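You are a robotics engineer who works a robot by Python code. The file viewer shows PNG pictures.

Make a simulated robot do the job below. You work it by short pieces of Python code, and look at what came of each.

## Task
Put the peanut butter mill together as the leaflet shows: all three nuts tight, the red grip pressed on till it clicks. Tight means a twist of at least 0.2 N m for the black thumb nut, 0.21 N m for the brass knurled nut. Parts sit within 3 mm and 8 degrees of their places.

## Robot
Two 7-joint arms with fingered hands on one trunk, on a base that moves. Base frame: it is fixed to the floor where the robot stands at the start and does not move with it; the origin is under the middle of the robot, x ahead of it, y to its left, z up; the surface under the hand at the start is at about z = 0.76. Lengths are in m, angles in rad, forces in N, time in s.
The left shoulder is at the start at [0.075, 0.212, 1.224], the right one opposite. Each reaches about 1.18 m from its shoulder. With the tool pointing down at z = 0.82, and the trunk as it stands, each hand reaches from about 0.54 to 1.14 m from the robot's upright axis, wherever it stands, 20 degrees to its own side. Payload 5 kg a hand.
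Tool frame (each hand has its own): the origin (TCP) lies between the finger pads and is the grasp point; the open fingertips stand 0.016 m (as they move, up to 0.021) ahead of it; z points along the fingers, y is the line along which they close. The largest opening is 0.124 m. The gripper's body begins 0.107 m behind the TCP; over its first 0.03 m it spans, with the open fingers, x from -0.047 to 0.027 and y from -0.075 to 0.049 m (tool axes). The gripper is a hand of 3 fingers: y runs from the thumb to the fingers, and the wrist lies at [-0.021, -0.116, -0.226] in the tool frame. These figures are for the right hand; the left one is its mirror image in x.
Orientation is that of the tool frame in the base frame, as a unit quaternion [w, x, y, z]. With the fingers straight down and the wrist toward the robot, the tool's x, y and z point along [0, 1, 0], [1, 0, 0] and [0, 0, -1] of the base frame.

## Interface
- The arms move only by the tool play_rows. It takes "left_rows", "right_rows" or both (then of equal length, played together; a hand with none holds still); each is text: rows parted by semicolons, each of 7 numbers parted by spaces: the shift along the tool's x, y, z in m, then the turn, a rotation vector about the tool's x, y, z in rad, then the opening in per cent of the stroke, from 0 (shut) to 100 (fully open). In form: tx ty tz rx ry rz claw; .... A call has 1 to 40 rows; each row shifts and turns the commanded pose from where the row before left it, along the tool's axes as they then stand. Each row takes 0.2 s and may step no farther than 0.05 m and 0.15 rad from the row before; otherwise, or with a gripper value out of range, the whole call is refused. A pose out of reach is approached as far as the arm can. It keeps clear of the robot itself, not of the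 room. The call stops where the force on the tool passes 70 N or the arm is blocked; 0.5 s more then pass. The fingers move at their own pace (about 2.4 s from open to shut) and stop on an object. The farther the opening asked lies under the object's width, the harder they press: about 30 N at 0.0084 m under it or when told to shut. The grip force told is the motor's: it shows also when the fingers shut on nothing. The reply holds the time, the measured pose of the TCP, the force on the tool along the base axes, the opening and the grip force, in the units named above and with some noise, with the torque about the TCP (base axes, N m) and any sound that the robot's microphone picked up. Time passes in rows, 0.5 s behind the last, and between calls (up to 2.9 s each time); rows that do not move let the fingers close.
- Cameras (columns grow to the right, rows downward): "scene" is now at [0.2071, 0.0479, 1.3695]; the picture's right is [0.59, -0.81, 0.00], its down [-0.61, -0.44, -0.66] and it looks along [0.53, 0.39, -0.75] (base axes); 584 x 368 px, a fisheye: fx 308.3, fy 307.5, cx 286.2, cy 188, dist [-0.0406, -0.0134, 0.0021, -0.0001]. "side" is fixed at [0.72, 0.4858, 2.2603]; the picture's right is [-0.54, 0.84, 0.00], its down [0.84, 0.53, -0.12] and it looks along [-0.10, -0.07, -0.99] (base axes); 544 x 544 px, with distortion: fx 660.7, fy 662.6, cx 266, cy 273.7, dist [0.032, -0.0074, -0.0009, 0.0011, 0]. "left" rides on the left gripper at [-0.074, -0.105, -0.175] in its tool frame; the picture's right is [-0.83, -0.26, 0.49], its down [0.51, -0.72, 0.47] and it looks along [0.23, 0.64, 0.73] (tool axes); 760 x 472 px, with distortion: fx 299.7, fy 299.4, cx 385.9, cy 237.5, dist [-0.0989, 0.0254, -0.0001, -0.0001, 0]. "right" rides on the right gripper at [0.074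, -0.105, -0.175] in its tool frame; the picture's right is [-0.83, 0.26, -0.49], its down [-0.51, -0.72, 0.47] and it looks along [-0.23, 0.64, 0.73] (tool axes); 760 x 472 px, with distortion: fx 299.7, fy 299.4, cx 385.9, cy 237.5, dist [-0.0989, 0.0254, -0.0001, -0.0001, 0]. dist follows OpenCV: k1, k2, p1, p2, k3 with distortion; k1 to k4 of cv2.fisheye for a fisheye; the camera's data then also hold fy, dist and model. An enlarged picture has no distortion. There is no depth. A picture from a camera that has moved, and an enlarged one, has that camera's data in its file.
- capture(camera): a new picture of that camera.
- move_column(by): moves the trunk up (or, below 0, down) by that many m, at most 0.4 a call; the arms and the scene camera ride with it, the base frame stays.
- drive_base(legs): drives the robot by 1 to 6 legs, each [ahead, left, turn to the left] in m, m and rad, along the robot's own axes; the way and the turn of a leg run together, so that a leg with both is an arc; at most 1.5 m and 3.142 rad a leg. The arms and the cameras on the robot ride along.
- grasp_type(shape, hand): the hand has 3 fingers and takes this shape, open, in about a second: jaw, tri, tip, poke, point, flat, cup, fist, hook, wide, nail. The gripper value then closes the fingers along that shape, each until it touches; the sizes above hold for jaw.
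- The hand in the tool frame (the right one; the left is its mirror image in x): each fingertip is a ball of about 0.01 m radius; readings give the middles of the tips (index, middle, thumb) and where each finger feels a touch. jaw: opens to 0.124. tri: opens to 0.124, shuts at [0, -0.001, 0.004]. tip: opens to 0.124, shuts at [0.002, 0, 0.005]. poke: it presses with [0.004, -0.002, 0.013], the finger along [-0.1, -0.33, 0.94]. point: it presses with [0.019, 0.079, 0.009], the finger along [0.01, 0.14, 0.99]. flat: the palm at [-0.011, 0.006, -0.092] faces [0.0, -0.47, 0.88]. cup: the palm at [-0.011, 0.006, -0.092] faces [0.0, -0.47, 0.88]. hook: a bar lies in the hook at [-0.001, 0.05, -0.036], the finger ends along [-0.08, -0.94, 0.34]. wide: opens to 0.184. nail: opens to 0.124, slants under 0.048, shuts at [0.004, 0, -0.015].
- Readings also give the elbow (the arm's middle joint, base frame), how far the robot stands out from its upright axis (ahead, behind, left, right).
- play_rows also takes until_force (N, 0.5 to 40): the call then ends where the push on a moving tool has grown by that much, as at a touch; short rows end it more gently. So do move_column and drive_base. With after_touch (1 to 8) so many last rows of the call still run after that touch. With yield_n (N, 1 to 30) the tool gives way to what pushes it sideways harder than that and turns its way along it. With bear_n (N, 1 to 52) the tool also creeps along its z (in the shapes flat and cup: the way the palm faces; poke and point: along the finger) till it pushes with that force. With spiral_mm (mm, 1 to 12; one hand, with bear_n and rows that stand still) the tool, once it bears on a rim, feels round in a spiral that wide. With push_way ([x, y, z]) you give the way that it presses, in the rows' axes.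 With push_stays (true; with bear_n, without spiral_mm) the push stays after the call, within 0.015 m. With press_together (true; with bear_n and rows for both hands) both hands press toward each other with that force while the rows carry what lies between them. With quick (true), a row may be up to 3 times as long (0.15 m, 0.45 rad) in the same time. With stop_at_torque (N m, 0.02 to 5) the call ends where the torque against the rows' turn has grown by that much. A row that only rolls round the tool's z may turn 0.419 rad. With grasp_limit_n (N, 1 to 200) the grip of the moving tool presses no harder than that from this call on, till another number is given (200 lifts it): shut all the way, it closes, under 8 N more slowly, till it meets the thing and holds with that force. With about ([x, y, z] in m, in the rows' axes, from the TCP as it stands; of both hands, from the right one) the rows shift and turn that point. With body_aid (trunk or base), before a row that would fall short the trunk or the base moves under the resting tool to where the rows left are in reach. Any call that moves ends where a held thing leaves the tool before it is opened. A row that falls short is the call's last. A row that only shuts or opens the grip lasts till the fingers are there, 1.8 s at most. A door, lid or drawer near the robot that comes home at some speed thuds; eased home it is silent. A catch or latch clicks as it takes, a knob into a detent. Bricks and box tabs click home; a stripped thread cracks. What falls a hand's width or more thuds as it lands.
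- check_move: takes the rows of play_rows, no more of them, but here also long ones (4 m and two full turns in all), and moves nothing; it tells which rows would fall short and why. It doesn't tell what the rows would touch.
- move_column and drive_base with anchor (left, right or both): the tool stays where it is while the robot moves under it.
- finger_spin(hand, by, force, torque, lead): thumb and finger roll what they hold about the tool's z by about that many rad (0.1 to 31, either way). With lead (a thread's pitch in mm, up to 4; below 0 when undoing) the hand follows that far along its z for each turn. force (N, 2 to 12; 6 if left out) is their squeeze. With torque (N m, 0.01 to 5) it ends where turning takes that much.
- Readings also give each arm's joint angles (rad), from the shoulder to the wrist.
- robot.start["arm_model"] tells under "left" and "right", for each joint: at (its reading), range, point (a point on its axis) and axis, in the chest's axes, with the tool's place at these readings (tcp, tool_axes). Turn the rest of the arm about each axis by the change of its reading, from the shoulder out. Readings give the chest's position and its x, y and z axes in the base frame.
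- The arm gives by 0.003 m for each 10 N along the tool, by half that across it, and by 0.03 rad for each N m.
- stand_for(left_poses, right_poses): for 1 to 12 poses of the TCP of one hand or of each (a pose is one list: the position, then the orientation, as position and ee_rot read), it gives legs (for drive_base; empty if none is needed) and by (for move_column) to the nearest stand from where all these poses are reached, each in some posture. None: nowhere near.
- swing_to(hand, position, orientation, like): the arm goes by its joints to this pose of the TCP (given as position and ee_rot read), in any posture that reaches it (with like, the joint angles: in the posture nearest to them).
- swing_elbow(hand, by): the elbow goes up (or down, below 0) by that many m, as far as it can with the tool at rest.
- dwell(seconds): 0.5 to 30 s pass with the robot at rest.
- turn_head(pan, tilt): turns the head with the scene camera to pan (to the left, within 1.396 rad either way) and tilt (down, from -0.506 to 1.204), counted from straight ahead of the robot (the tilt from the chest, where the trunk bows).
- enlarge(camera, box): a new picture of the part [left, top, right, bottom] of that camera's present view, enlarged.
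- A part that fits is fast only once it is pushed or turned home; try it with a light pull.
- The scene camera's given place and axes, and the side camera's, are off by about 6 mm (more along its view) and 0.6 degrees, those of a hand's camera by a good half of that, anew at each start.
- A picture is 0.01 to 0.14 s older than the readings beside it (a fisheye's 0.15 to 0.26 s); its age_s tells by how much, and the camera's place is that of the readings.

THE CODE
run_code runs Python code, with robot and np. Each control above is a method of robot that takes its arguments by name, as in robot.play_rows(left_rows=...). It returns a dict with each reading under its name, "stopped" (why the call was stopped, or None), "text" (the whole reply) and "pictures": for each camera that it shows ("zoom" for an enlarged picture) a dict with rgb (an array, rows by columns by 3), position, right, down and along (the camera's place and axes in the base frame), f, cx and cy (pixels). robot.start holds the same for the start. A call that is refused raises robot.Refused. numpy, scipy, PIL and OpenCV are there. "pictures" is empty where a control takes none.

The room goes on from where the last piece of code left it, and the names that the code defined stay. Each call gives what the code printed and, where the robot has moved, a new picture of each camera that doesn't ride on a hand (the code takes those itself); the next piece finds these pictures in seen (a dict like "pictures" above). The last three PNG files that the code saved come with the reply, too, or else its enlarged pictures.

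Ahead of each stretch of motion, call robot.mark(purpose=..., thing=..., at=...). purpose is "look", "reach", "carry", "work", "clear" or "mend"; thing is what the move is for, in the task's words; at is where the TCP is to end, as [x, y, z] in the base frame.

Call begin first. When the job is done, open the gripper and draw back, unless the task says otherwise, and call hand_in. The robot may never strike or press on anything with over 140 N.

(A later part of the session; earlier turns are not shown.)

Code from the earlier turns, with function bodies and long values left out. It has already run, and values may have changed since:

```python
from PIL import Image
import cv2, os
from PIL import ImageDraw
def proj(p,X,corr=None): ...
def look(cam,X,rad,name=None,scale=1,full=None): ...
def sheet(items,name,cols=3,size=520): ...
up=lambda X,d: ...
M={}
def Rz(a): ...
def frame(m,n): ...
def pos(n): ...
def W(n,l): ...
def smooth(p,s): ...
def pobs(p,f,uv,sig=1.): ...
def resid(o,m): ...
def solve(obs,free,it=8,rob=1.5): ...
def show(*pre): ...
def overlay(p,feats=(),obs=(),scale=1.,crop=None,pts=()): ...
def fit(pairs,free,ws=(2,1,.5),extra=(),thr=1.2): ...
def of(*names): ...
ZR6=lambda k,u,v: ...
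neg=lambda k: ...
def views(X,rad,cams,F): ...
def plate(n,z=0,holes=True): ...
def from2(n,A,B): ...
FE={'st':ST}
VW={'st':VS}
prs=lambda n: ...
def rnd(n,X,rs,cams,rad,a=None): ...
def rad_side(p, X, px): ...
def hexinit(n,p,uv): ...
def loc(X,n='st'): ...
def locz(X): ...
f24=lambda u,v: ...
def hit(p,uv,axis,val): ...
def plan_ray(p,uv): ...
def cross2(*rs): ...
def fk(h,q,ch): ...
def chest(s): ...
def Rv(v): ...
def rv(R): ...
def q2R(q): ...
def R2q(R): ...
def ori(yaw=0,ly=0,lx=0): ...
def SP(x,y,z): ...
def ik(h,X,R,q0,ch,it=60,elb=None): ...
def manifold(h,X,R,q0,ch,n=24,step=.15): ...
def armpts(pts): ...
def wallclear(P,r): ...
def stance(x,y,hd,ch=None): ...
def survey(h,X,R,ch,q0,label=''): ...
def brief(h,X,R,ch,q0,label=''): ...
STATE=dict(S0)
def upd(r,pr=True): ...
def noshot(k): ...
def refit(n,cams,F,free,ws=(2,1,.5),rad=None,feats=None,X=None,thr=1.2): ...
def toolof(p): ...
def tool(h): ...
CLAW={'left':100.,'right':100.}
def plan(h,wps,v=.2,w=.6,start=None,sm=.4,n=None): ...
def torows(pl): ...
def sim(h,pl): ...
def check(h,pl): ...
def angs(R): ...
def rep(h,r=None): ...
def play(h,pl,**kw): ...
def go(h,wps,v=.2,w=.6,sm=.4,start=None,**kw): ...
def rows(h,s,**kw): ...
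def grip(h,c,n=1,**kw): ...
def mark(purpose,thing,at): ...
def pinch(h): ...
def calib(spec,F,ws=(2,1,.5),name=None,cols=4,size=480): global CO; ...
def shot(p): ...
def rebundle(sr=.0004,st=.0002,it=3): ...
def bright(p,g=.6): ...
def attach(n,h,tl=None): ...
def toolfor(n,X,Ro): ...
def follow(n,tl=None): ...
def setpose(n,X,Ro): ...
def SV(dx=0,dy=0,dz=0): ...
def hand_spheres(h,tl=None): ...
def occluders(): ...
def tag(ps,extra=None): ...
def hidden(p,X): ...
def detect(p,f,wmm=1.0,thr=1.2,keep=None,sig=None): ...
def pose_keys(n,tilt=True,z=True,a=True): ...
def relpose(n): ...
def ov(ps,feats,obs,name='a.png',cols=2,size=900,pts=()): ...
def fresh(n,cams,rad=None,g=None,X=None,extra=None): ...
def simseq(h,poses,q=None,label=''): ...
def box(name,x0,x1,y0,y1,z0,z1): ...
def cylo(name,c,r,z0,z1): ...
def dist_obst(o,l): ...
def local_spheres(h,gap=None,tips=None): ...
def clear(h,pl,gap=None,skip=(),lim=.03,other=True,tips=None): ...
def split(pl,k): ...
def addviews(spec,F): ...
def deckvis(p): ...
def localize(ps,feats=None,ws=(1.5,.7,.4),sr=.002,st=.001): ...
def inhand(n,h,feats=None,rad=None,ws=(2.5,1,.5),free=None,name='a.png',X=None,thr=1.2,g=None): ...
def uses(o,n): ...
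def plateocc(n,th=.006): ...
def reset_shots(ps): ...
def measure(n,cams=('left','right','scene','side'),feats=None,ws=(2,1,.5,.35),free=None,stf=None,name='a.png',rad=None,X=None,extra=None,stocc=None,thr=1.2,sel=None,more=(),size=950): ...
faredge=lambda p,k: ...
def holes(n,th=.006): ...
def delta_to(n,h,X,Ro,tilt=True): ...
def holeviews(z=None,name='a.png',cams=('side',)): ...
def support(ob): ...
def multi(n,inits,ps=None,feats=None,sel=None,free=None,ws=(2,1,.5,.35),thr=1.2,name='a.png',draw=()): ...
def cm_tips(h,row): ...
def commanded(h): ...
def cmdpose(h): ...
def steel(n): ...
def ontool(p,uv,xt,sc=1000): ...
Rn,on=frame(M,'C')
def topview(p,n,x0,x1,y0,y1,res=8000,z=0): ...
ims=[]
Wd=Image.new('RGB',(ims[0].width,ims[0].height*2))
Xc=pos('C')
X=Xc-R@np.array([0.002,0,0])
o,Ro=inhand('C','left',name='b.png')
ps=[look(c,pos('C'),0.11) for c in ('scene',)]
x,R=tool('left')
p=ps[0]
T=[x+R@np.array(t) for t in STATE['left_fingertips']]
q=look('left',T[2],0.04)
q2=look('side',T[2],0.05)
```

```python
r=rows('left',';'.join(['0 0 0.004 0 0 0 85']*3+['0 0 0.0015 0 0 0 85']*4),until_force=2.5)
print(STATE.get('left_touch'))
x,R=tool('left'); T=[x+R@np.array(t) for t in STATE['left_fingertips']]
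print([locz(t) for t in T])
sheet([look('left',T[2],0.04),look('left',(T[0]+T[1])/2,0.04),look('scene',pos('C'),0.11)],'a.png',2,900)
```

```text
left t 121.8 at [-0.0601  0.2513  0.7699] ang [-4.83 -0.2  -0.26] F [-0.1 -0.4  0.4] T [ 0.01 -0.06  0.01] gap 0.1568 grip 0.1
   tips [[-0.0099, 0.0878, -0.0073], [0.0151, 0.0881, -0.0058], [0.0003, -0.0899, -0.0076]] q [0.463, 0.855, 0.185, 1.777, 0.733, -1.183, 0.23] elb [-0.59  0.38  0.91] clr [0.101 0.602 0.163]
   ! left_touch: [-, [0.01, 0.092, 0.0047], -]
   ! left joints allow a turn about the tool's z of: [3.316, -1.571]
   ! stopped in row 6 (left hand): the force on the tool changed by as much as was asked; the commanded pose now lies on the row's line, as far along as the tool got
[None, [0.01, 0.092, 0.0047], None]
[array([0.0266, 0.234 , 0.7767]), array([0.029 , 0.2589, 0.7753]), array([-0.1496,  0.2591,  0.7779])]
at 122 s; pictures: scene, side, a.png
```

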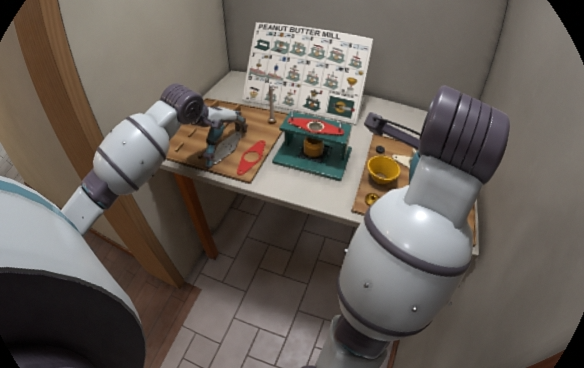

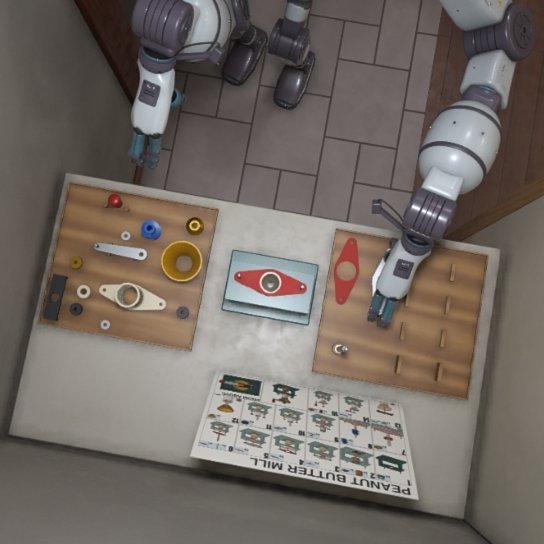

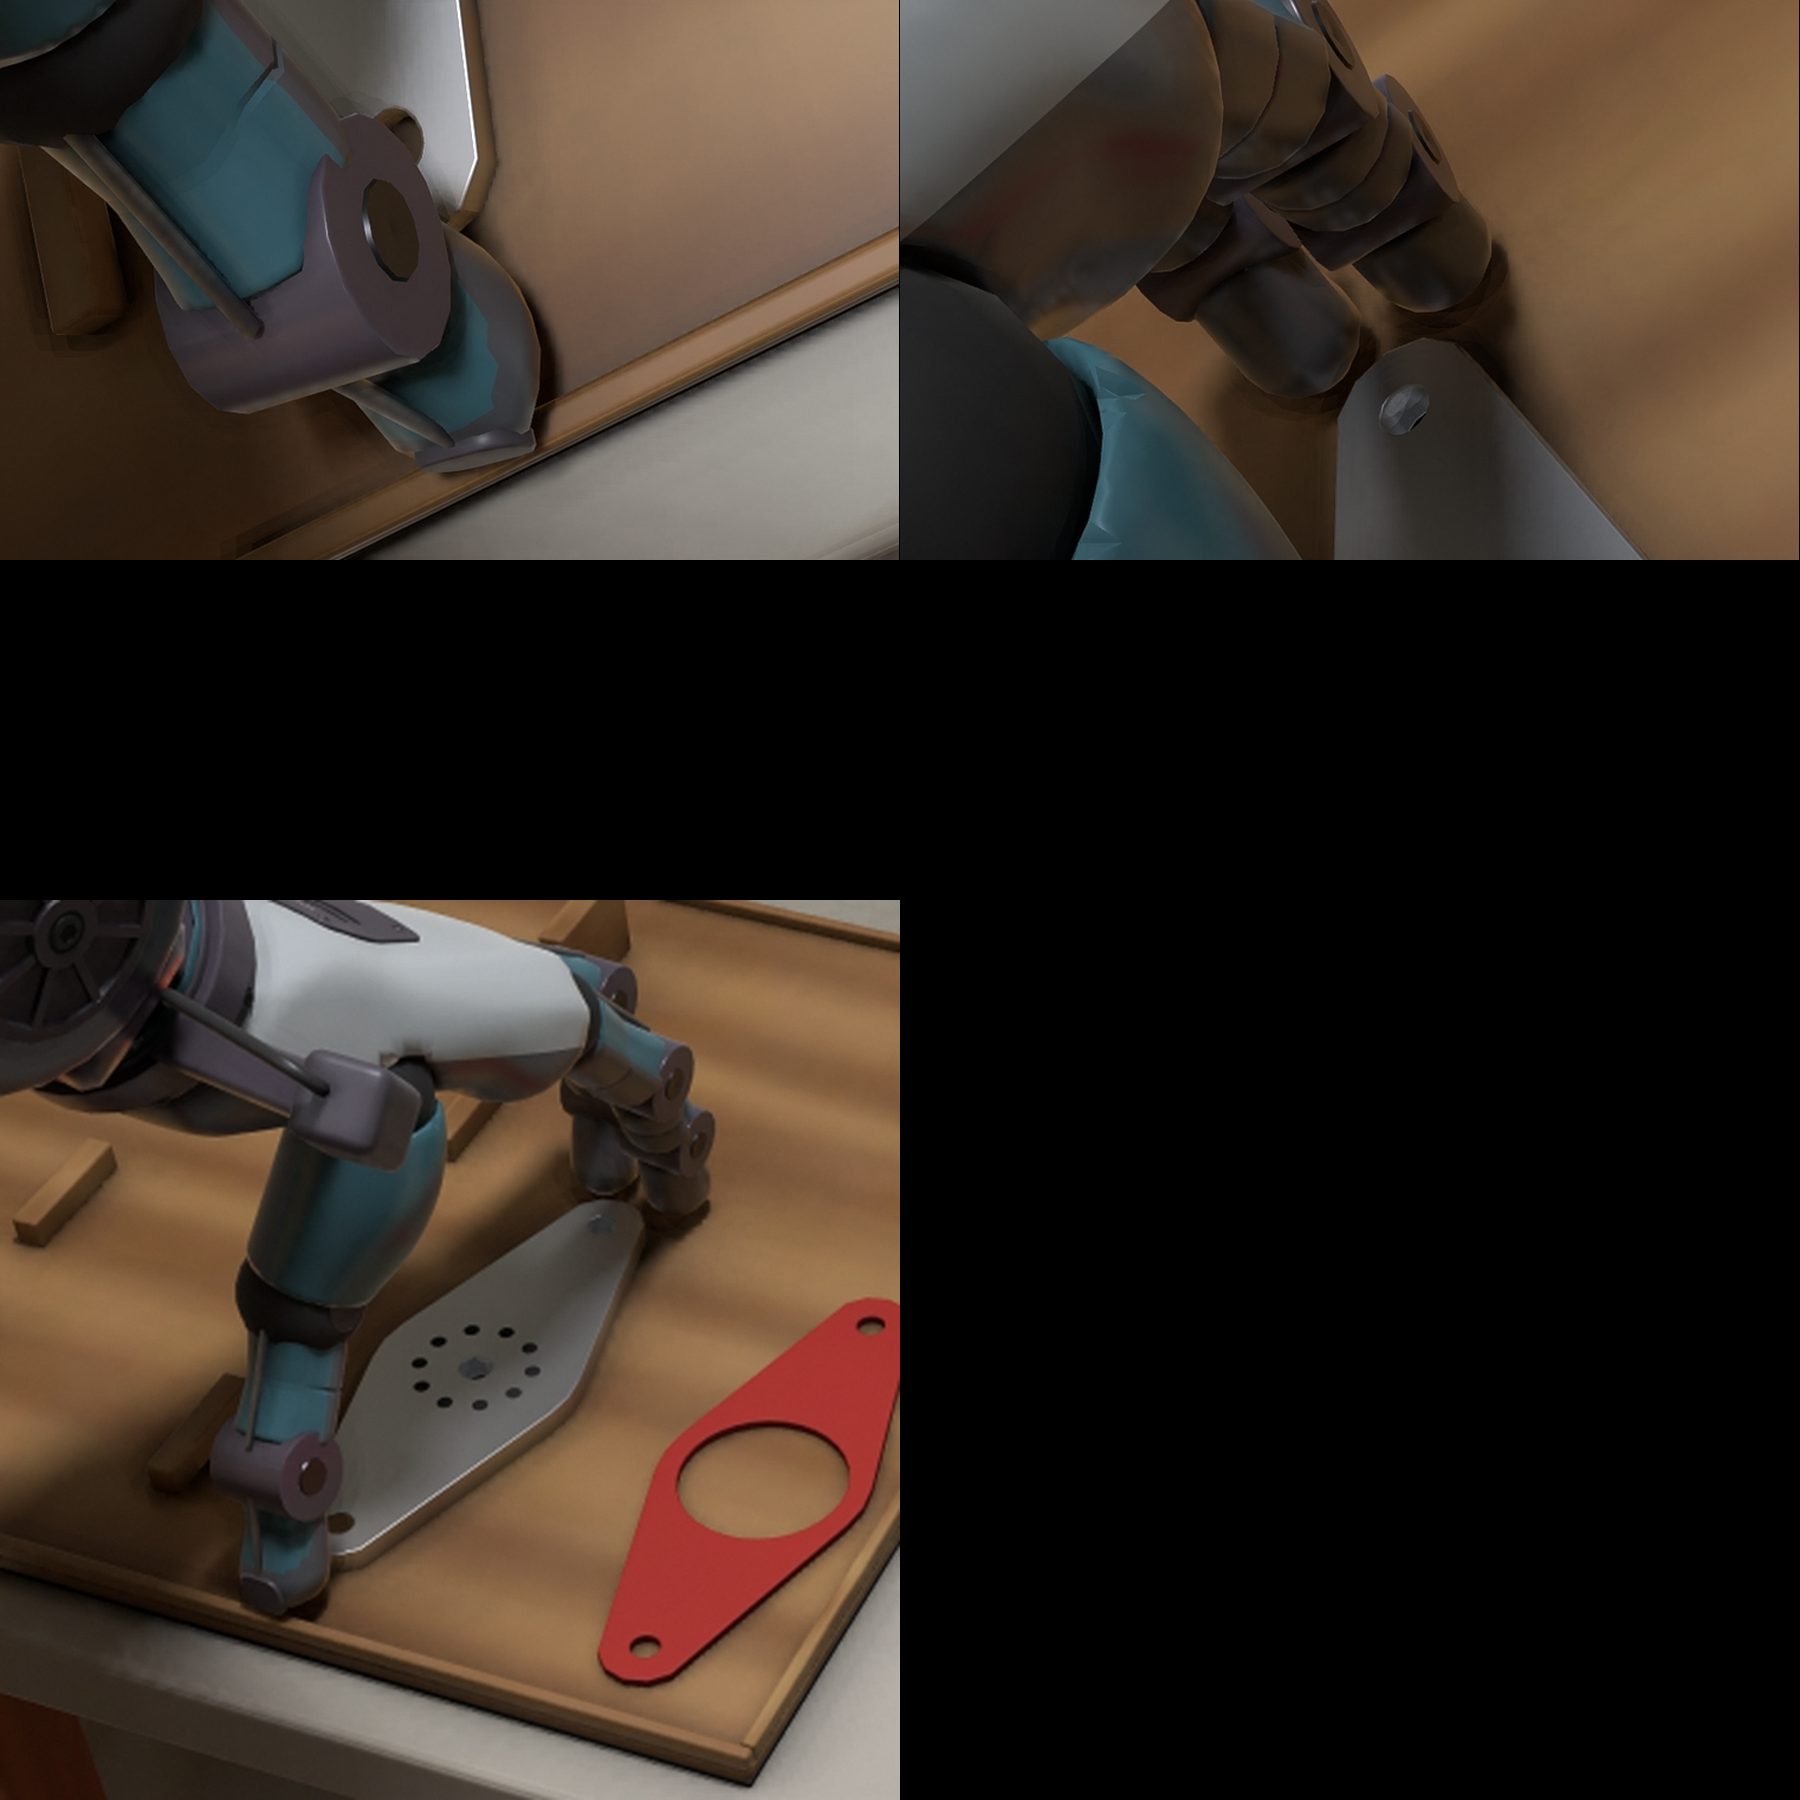

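```python
r=rows('left','0 0.0005 0 -0.0157 0 0 85')
r=rows('left','0 0 0 0 0 0 70;0 0 0 0 0 0 70;0 0 0 0 0 0 70',grasp_limit_n=18)
print(STATE.get('left_touch'))
x,R=tool('left'); T=[x+R@np.array(t) for t in STATE['left_fingertips']]
print([locz(t) for t in T])
o,Ro=inhand('C','left',name='b.png')
sheet([look('left',T[2],0.04),look('left',(T[0]+T[1])/2,0.04),look('scene',pos('C'),0.11)],'a.png',2,900)
```

```text
left t 122.3 at [-0.0594  0.2495  0.7705] ang [-4.81  0.07  0.45] F [-0.5  0.8 -0.5] T [-0.   -0.05  0.  ] gap 0.1569 grip 0.0
   tips [[-0.0099, 0.0878, -0.0073], [0.0151, 0.0881, -0.0058], [0.0003, -0.0899, -0.0076]] q [0.457, 0.852, 0.19, 1.782, 0.733, -1.175, 0.23] elb [-0.6   0.39  0.91] clr [0.102 0.602 0.163]
   ! left joints allow a turn about the tool's z of: [3.316, -1.571]
left t 123.7 at [-0.0601  0.2497  0.7754] ang [-4.81 -0.26  1.28] F [ 0.7 -1.8  6.4] T [ 0.01 -0.17  0.03] gap 0.1403 grip 5.0
   tips [[-0.0091, 0.0764, 0.0009], [0.0164, 0.081, 0.0006], [-0.0014, -0.0847, -0.0047]] q [0.452, 0.85, 0.197, 1.791, 0.723, -1.166, 0.234] elb [-0.6   0.39  0.91] clr [0.103 0.602 0.166]
   ! left_mean force: [0.21, -0.48, 4.12]
   ! left_touch: [[-0.0047, 0.0717, 0.0032], [0.0111, 0.0786, 0.0065], [-0.0004, -0.0776, 0.001]]
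   ! right_mean force: [-0.19, 0.02, -0.03]
   ! left joints allow a turn about the tool's z of: [3.316, -1.571]
[[-0.0047, 0.0717, 0.0032], [0.0111, 0.0786, 0.0065], [-0.0004, -0.0776, 0.001]]
[array([0.0153, 0.2342, 0.7762]), array([0.022 , 0.2593, 0.7767]), array([-0.1447,  0.2554,  0.7782])]
C res 0.99 seen at [-0.0598  0.2527  0.7731] in tool [ 0.003  -0.0001  0.0024] yaw to tool -88.60
at 124 s; pictures: scene, side, b.png, a.png
```

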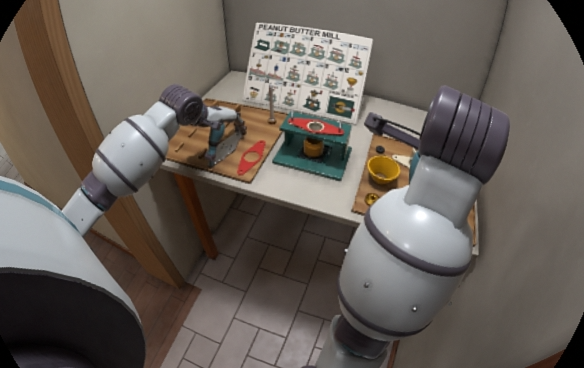

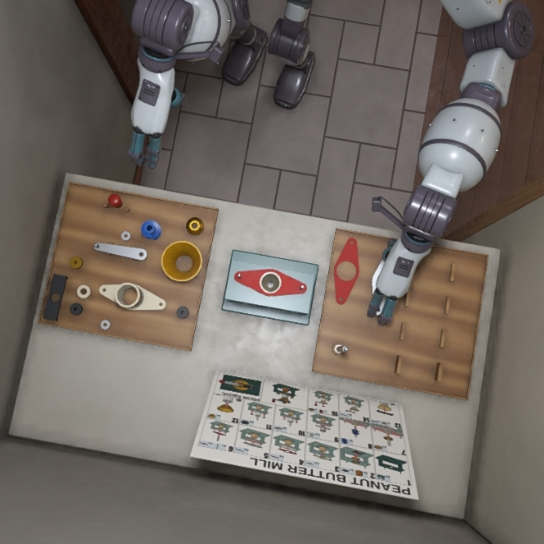

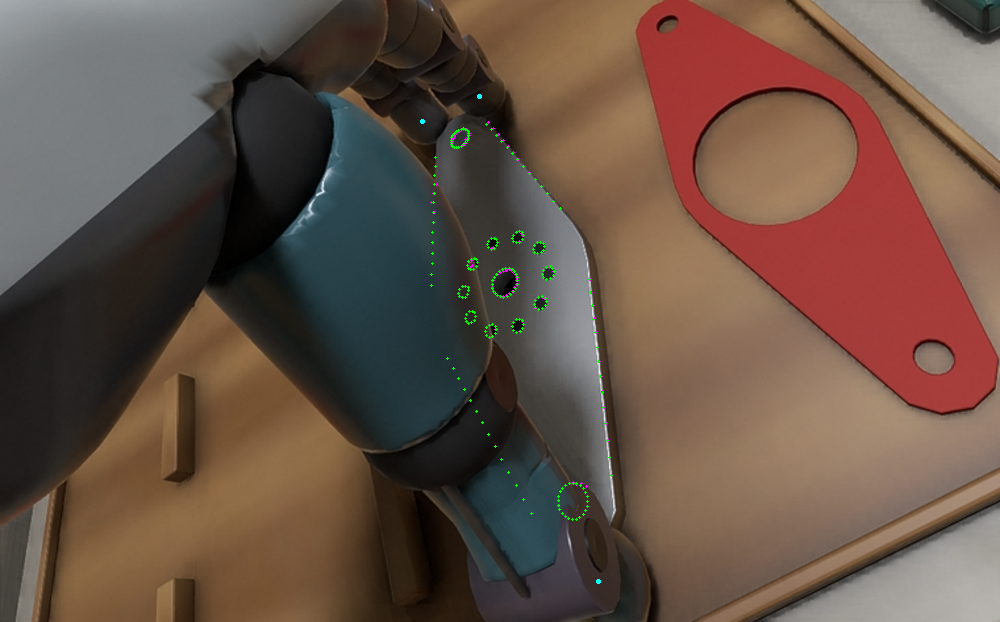

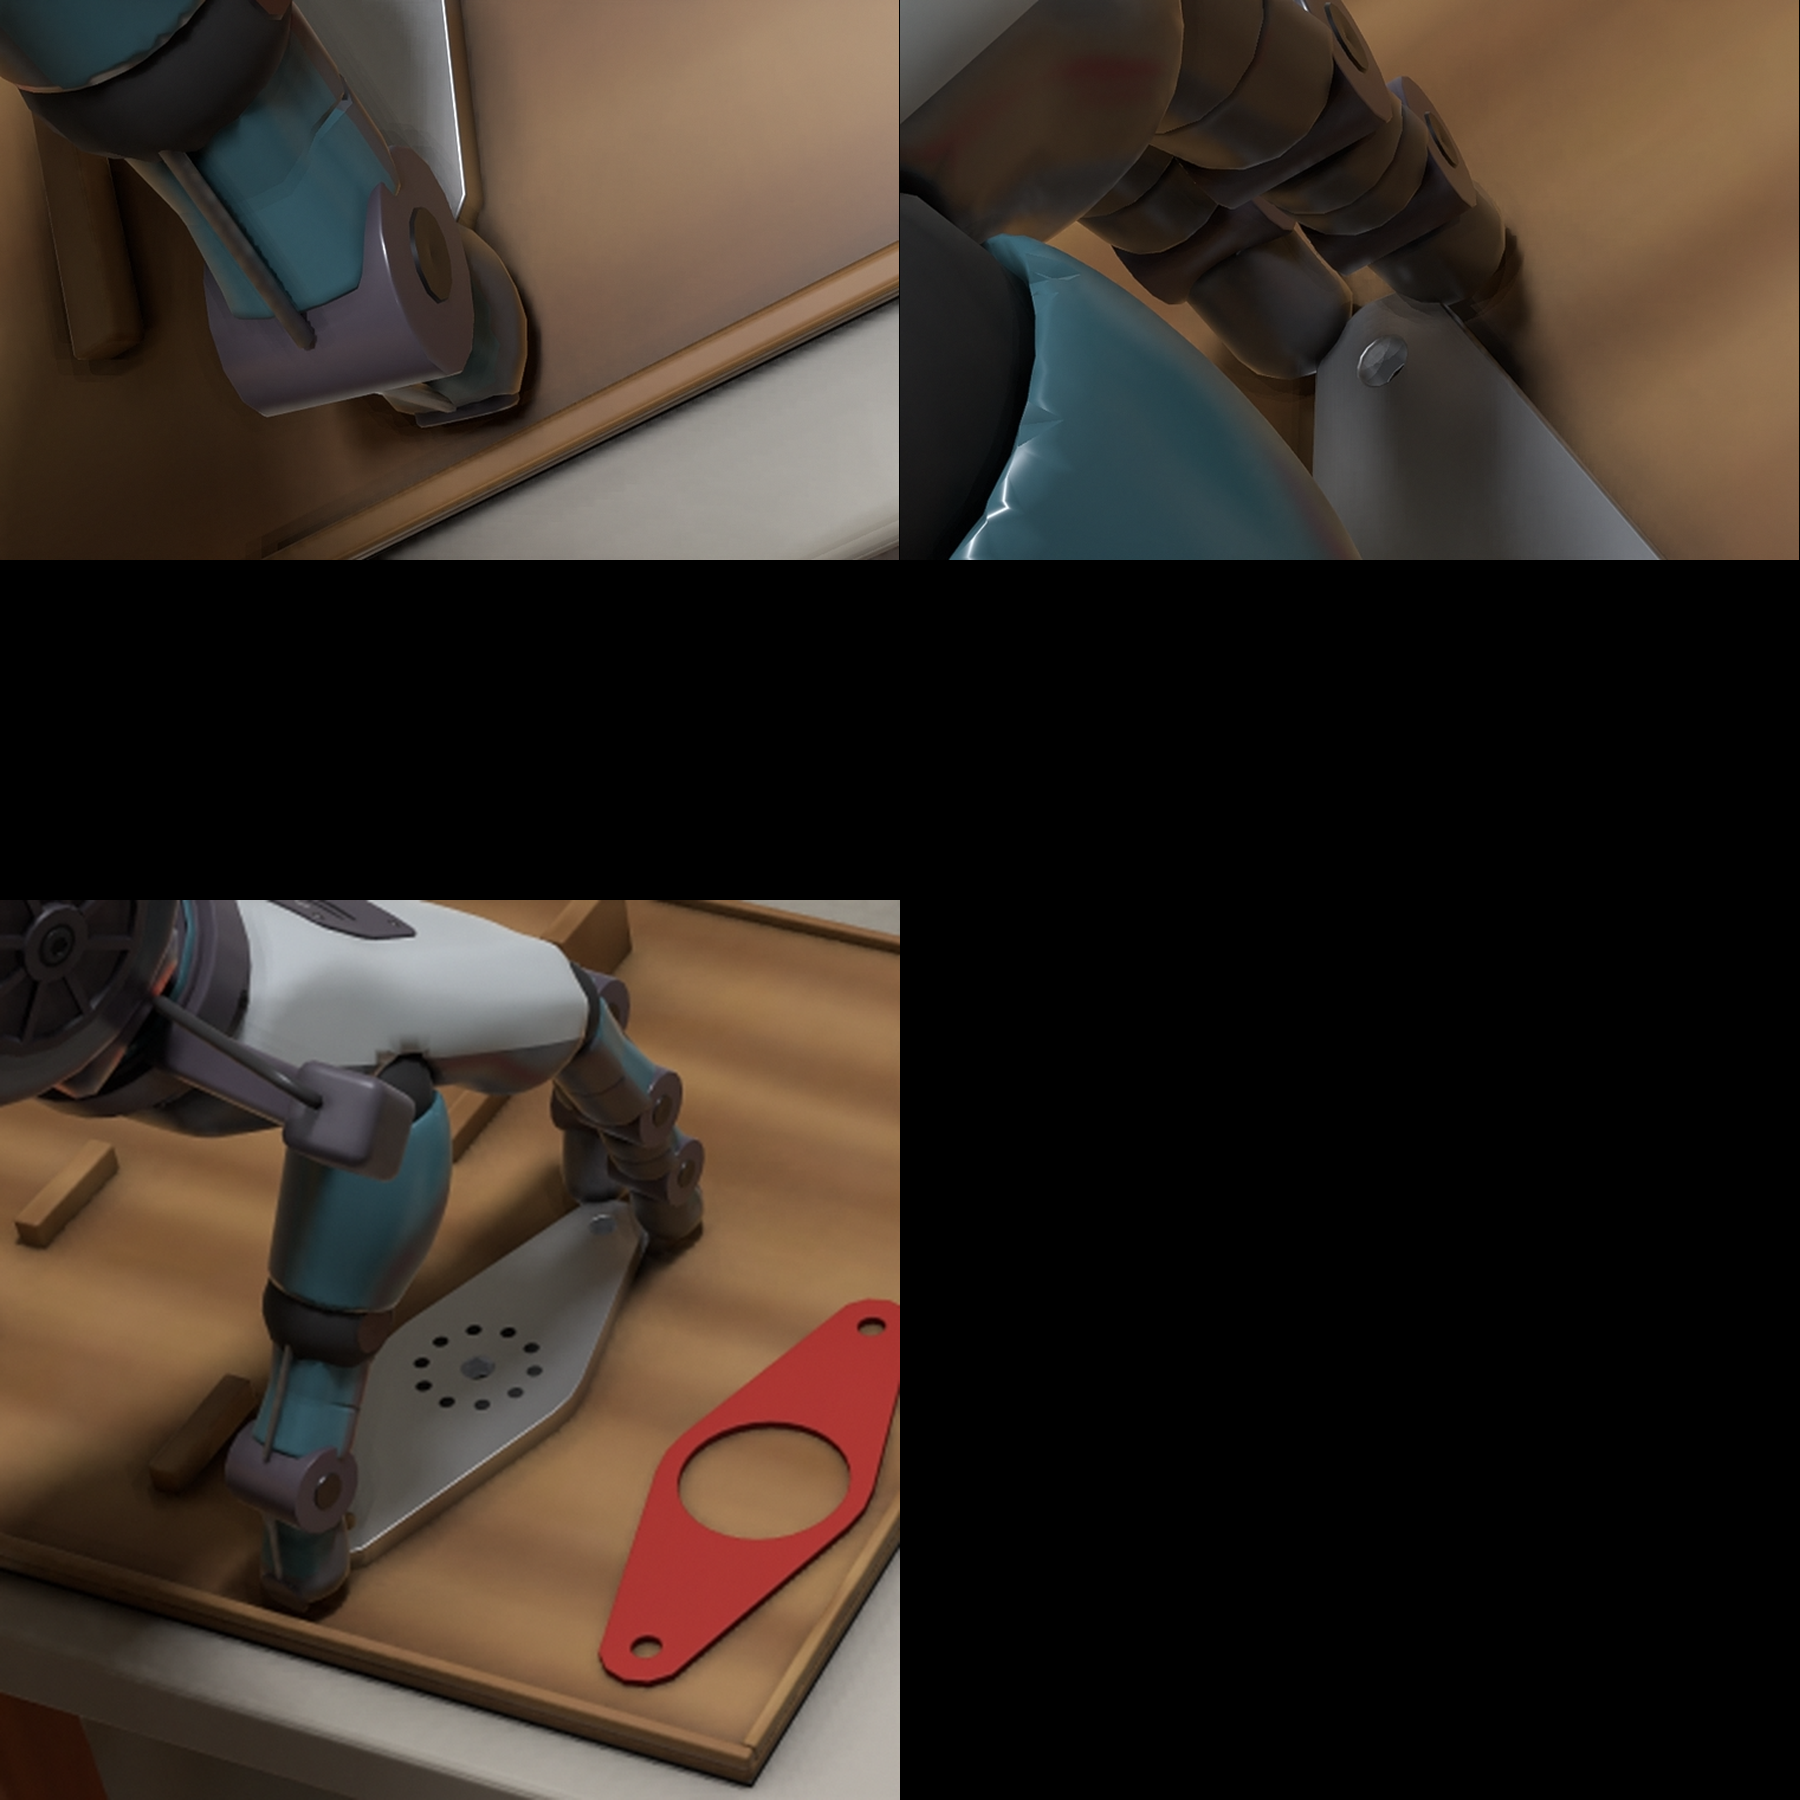

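```python
r=robot.dwell(seconds=0.5); upd(r,False); rep('left'); print(locz(cmdpose('left')[0]),angs(cmdpose('left')[1]))
x,R=tool('left'); T=[x+R@np.array(t) for t in STATE['left_fingertips']]
print([locz(t) for t in T])
```

```text
left t 124.2 at [-0.0601  0.2498  0.7754] ang [-4.78 -0.26  1.28] F [ 0.2 -0.6  5.4] T [-0.02 -0.14  0.03] gap 0.1402 grip 5.2
   tips [[-0.0091, 0.0764, 0.0009], [0.0164, 0.081, 0.0006], [-0.0014, -0.0847, -0.0047]] q [0.452, 0.85, 0.197, 1.791, 0.723, -1.166, 0.234] elb [-0.6   0.39  0.91] clr [0.103 0.602 0.165]
[-0.0582  0.2506  0.7711] [-4.7841 -0.2551  1.2756]
[array([0.0153, 0.2343, 0.7762]), array([0.022 , 0.2594, 0.7767]), array([-0.1447,  0.2554,  0.7782])]
at 124 s; pictures: scene, side
```

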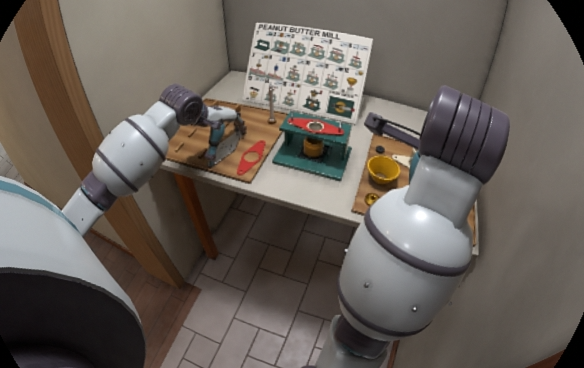

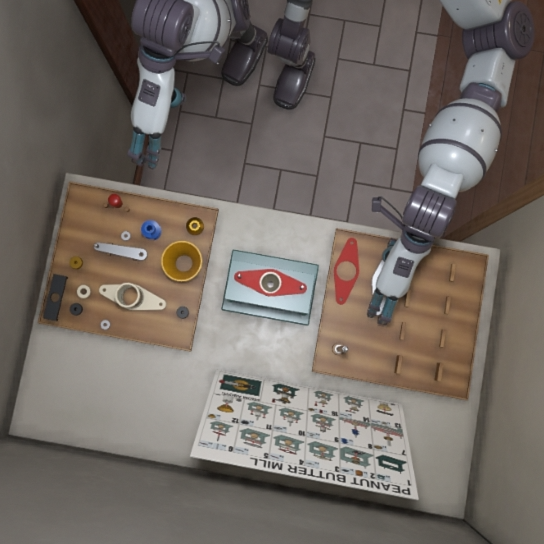

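```python
r=rows('left','0 0 0 0 0 0 82')
x0,R0=cmdpose('left')
R=ori(-4.8,-0.2,2.3); X=SP(-0.0590,0.2506,0.7732)
r=go('left',[(X,R,{'t':0.4})])
x,R=tool('left'); T=[x+R@np.array(t) for t in STATE['left_fingertips']]
print([locz(t) for t in T])
```

```text
left t 126.2 at [-0.0584  0.2504  0.7772] ang [-4.69 -0.32  1.2 ] F [ 0.2 -0.1  0.2] T [-0.01 -0.02  0.02] gap 0.1517 grip 0.0
   tips [[-0.0087, 0.0849, -0.004], [0.0162, 0.085, -0.0034], [0.0, -0.0869, -0.0059]] q [0.454, 0.852, 0.197, 1.792, 0.723, -1.169, 0.236] elb [-0.6   0.39  0.91] clr [0.102 0.603 0.166]
   ! left_mean force: [-0.05, -0.41, 2.73]
   ! right_mean force: [0.0, -0.22, -0.29]
   ! left joints allow a turn about the tool's z of: [3.316, -1.571]
left t 127.4 at [-0.0604  0.2501  0.7713] ang [-4.69 -0.11  1.25] F [-0.5 -1.3  6.8] T [ 0.07  0.42 -0.01] gap 0.1511 grip 0.0
   tips [[-0.0088, 0.085, -0.0045], [0.0162, 0.085, -0.0034], [-0.0017, -0.087, -0.0058]] q [0.447, 0.846, 0.197, 1.785, 0.723, -1.159, 0.232] elb [-0.6   0.39  0.91] clr [0.103 0.601 0.162]
   ! left_touch: [-, [0.0106, 0.0894, 0.0075], [0.0009, -0.0869, 0.0023]]
   ! left joints allow a turn about the tool's z of: [3.316, -4.014]
[array([0.0235, 0.2344, 0.7776]), array([0.0255, 0.2593, 0.7766]), array([-0.1474,  0.2555,  0.7752])]
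at 127 s; pictures: scene, side
```

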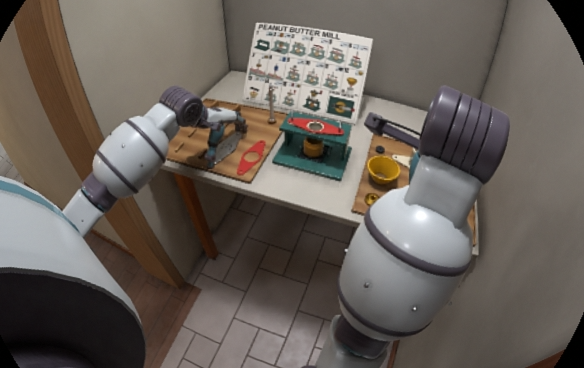

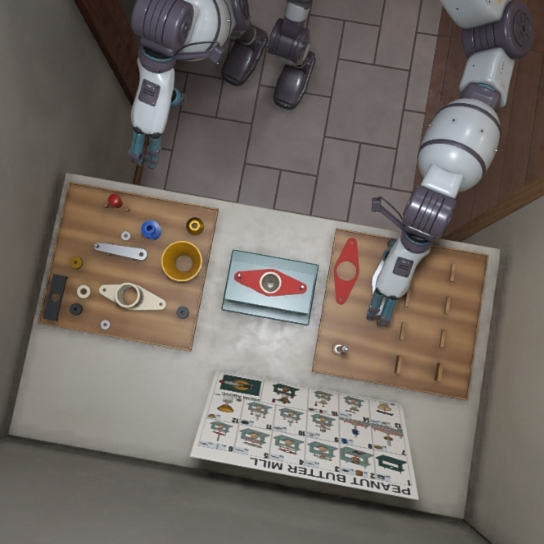

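```python
r=rows('left','0 0 0 0 0 0 70;0 0 0 0 0 0 70;0 0 0 0 0 0 70',grasp_limit_n=18)
x,R=tool('left'); T=[x+R@np.array(t) for t in STATE['left_fingertips']]
print([locz(t) for t in T])
o,Ro=inhand('C','left',name=None)
```

```text
left t 128.6 at [-0.061   0.2483  0.7724] ang [-4.95 -0.2   1.98] F [-2.5 -2.  11.9] T [ 0.07  0.17 -0.13] gap 0.1424 grip 17.1
   tips [[-0.0102, 0.0724, 0.0018], [0.0176, 0.0828, 0.0], [-0.0007, -0.0839, -0.0046]] q [0.442, 0.845, 0.201, 1.792, 0.721, -1.148, 0.229] elb [-0.6   0.38  0.91] clr [0.104 0.601 0.162]
   ! left_mean force: [-0.82, -1.23, 9.49]
   ! left_touch: [[-0.0053, 0.0705, 0.0036], [0.0138, 0.0768, 0.0038], [0.002, -0.0811, 0.0005]]
   ! right_mean force: [-0.31, -0.18, -0.16]
   ! left joints allow a turn about the tool's z of: [3.316, -4.014]
[array([0.0103, 0.2318, 0.7731]), array([0.023 , 0.2586, 0.7753]), array([-0.1448,  0.2548,  0.7741])]
C res 1.09 seen at [-0.0608  0.2523  0.7725] in tool [ 0.004  -0.0001 -0.0001] yaw to tool -88.64
at 129 s; pictures: scene, side, 943_zoom.png
```

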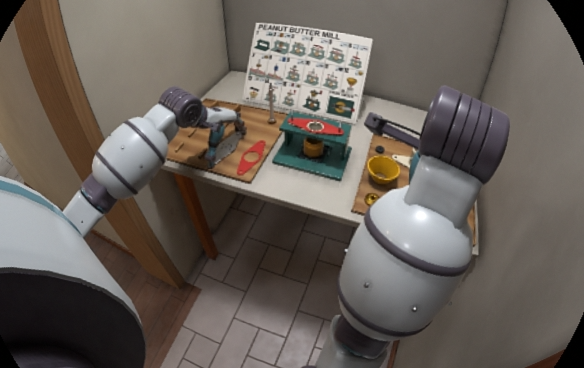

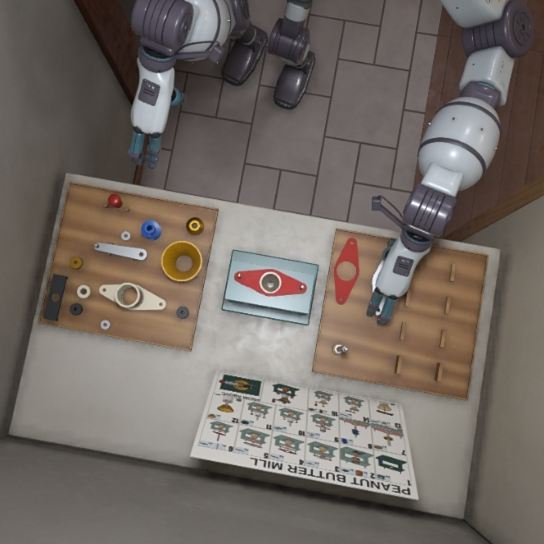

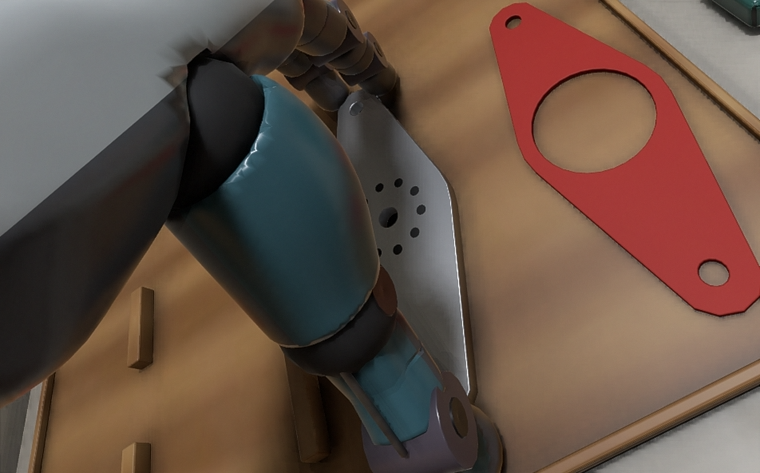

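```python
setpose('C',o,Ro); attach('C','left')
mark('carry','steel sieve plate',SP(0,0,0.925))
r=rows('left','0 0 -0.003 0 0 0 70;0 0 -0.003 0 0 0 70;0 0 -0.004 0 0 0 70;0 0 -0.005 0 0 0 70;0 0 -0.005 0 0 0 70;0 0 0 0 0 0 70;0 0 0 0 0 0 70')
follow('C')
ps=[look(c,pos('C'),0.11) for c in ('left','scene')]
sheet(ps,'a.png',2,900)
```

```text
left t 130.3 at [-0.0597  0.2507  0.7856] ang [-4.9  -0.09  1.81] F [-0.9 -0.1  1.6] T [0.02 0.04 0.  ] gap 0.1263 grip 11.1
   tips [[-0.008, 0.0661, 0.0047], [0.0157, 0.0713, 0.0041], [-0.0003, -0.0703, 0.0012]] q [0.445, 0.859, 0.213, 1.806, 0.733, -1.175, 0.239] elb [-0.6   0.39  0.91] clr [0.1   0.603 0.173]
   ! left_mean force: [-0.32, 0.82, 0.11]
   ! left_touch: [-, -, [-0.0004, -0.0709, 0.0108]]
   ! right_mean force: [0.61, 0.46, -0.05]
   ! left joints allow a turn about the tool's z of: [3.316, -4.014]
   ! stopped in row 7 (left hand): the held thing left the tool; the commanded pose is now the measured one
at 130 s; pictures: scene, side, a.png
```

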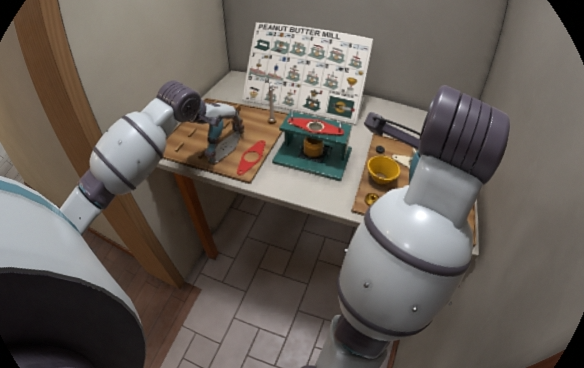

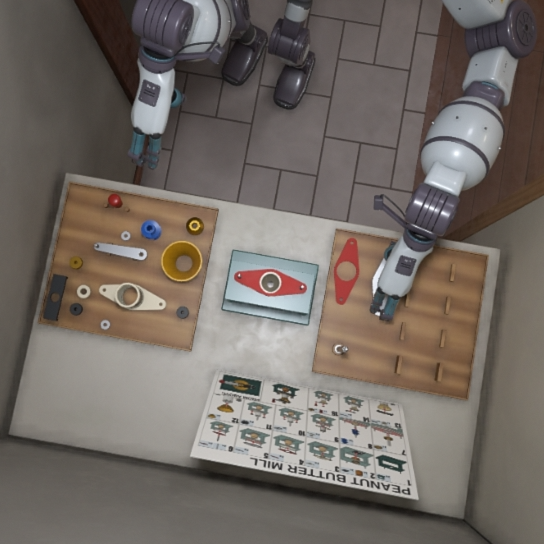

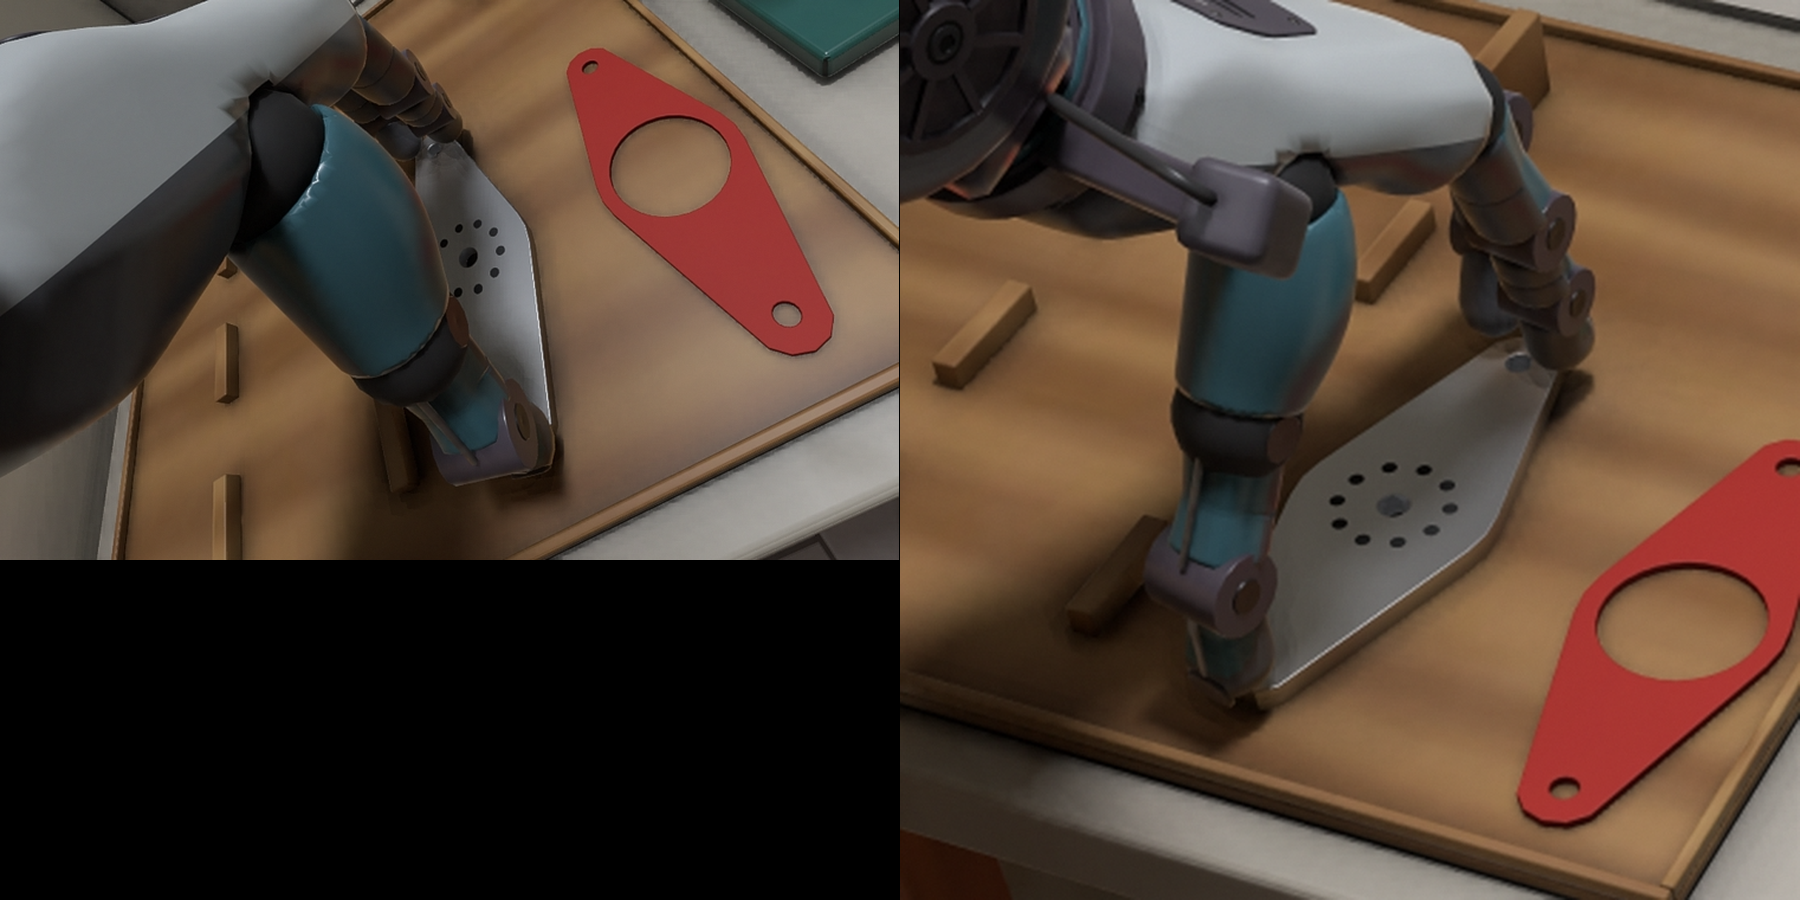

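```python
mark('mend','steel sieve plate',SP(-0.060,0.253,0.77))
x,R=tool('left')
r=go('left',[(up(x,0.018),R,{'claw':72}),(SP(-0.060,0.253,0.806),ori(-93.6,0,0))],v=0.08,w=0.7)
r=robot.grasp_type(shape='nail',hand='left'); upd(r,False); CLAW['left']=100
r=go('left',[(SP(-0.060,0.253,0.796),ori(-93.6,0,0),{'claw':45,'t':1.6})],start=cmdpose('left'))
r=grip('left',45,2)
setpose('C',SP(-0.0605,0.2525,0.7729),Rz(M['st.a']+np.radians(-93.6)))
ps=fresh('C',['scene','side','left'],0.09); VW['C']=ps
ob,e=fit([(p,f) for p in ps[:2] for f in FE['C'].values()],pose_keys('C',False,False),(2.5,1,.5)); relpose('C')
x,R=tool('left'); T=[x+R@np.array(t) for t in STATE['left_fingertips']]
ov(ps,list(FE['C'].values()),ob,'a.png',2,950,T)
```

```text
left t 133.8 at [-0.059   0.2534  0.8073] ang [-93.56  -0.28   0.27] F [-0.4 -0.2  0. ] T [-0.01  0.01  0.01] gap 0.1282 grip 0.0
   tips [[-0.0069, 0.0695, 0.0046], [0.016, 0.0757, 0.0021], [0.0005, -0.077, 0.0001]] q [0.92, 0.979, -0.141, 1.272, 1.606, -1.658, -1.461] elb [-0.47  0.38  0.99] clr [0.044 0.603 0.164]
   ! left joints allow a turn about the tool's z of: [1.745, -2.967]
left t 138.2 at [-0.06    0.2537  0.7943] ang [-93.44  -0.06  -0.17] F [ 0.4 -0.2 -0.5] T [ 0.02 -0.01  0.01] gap 0.0554 grip 0.1
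   tips [[-0.0016, 0.0378, -0.0095], [0.0133, -0.0039, -0.0564], [-0.0015, -0.0381, -0.01]] q [0.913, 0.972, -0.148, 1.267, 1.592, -1.646, -1.468] elb [-0.48  0.38  0.99] clr [0.046 0.603 0.156]
   ! left joints allow a turn about the tool's z of: [1.745, -2.967]
left t 138.7 at [-0.06    0.2537  0.7943] ang [-93.44  -0.06  -0.18] F [ 0.2 -0.1  1. ] T [-0.01  0.03  0.  ] gap 0.055 grip 0.0
   tips [[-0.0016, 0.0378, -0.0095], [0.0133, -0.0039, -0.0564], [-0.0023, -0.0391, -0.0101]] q [0.913, 0.972, -0.148, 1.267, 1.592, -1.646, -1.468] elb [-0.48  0.38  0.99] clr [0.046 0.603 0.156]
   ! left_mean force: [-0.03, 0.17, -0.02]
   ! right_mean force: [-0.26, 0.34, 0.06]
   ! left joints allow a turn about the tool's z of: [1.745, -2.967]
C at [-0.0577  0.2533  0.7729] yaw -93.34 top leans (x,y) deg [0. 0.]
at 139 s; pictures: scene, side, a.png
```

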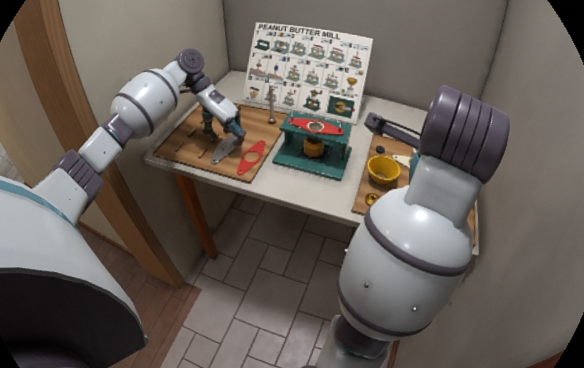

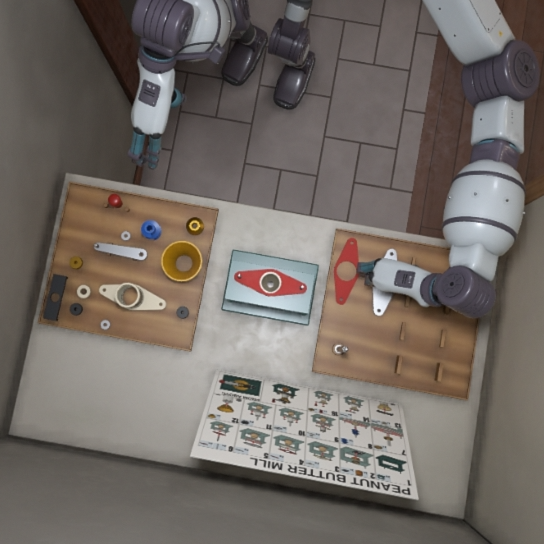

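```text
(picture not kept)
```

```python
o,Ro=inhand('C','left',name='b.png'); setpose('C',o,Ro)
yaw=np.degrees(M['C.a']-M['st.a']); R=ori(yaw,0,0)
X=o-R@np.array([-0.0022,-0.0006,0]); X[2]=0.778
print(locz(X),yaw)
r=go('left',[(X,R)],v=0.03,w=0.2)
o,Ro=inhand('C','left',name='b.png')
```

```text
C res 0.39 seen at [-0.058   0.2555  0.7729] in tool [ 0.0019 -0.0018  0.0214] yaw to tool -0.30
[-0.0558  0.2547  0.778 ] -93.74764172089886
left t 140.0 at [-0.0548  0.2531  0.7778] ang [-93.91   0.43  -0.06] F [ 0.2  0.3 -0.1] T [ 0.02  0.02 -0.03] gap 0.055 grip 0.1
   tips [[-0.0016, 0.0378, -0.0095], [0.0133, -0.0039, -0.0564], [-0.0023, -0.0391, -0.0101]] q [0.934, 0.951, -0.168, 1.22, 1.578, -1.649, -1.501] elb [-0.46  0.37  0.98] clr [0.051 0.6   0.143]
   ! left joints allow a turn about the tool's z of: [1.745, -2.967]
C res 0.55 seen at [-0.0567  0.2545  0.7726] in tool [-0.0019 -0.0013  0.0053] yaw to tool 0.18
at 140 s; pictures: scene, side, b.png
```

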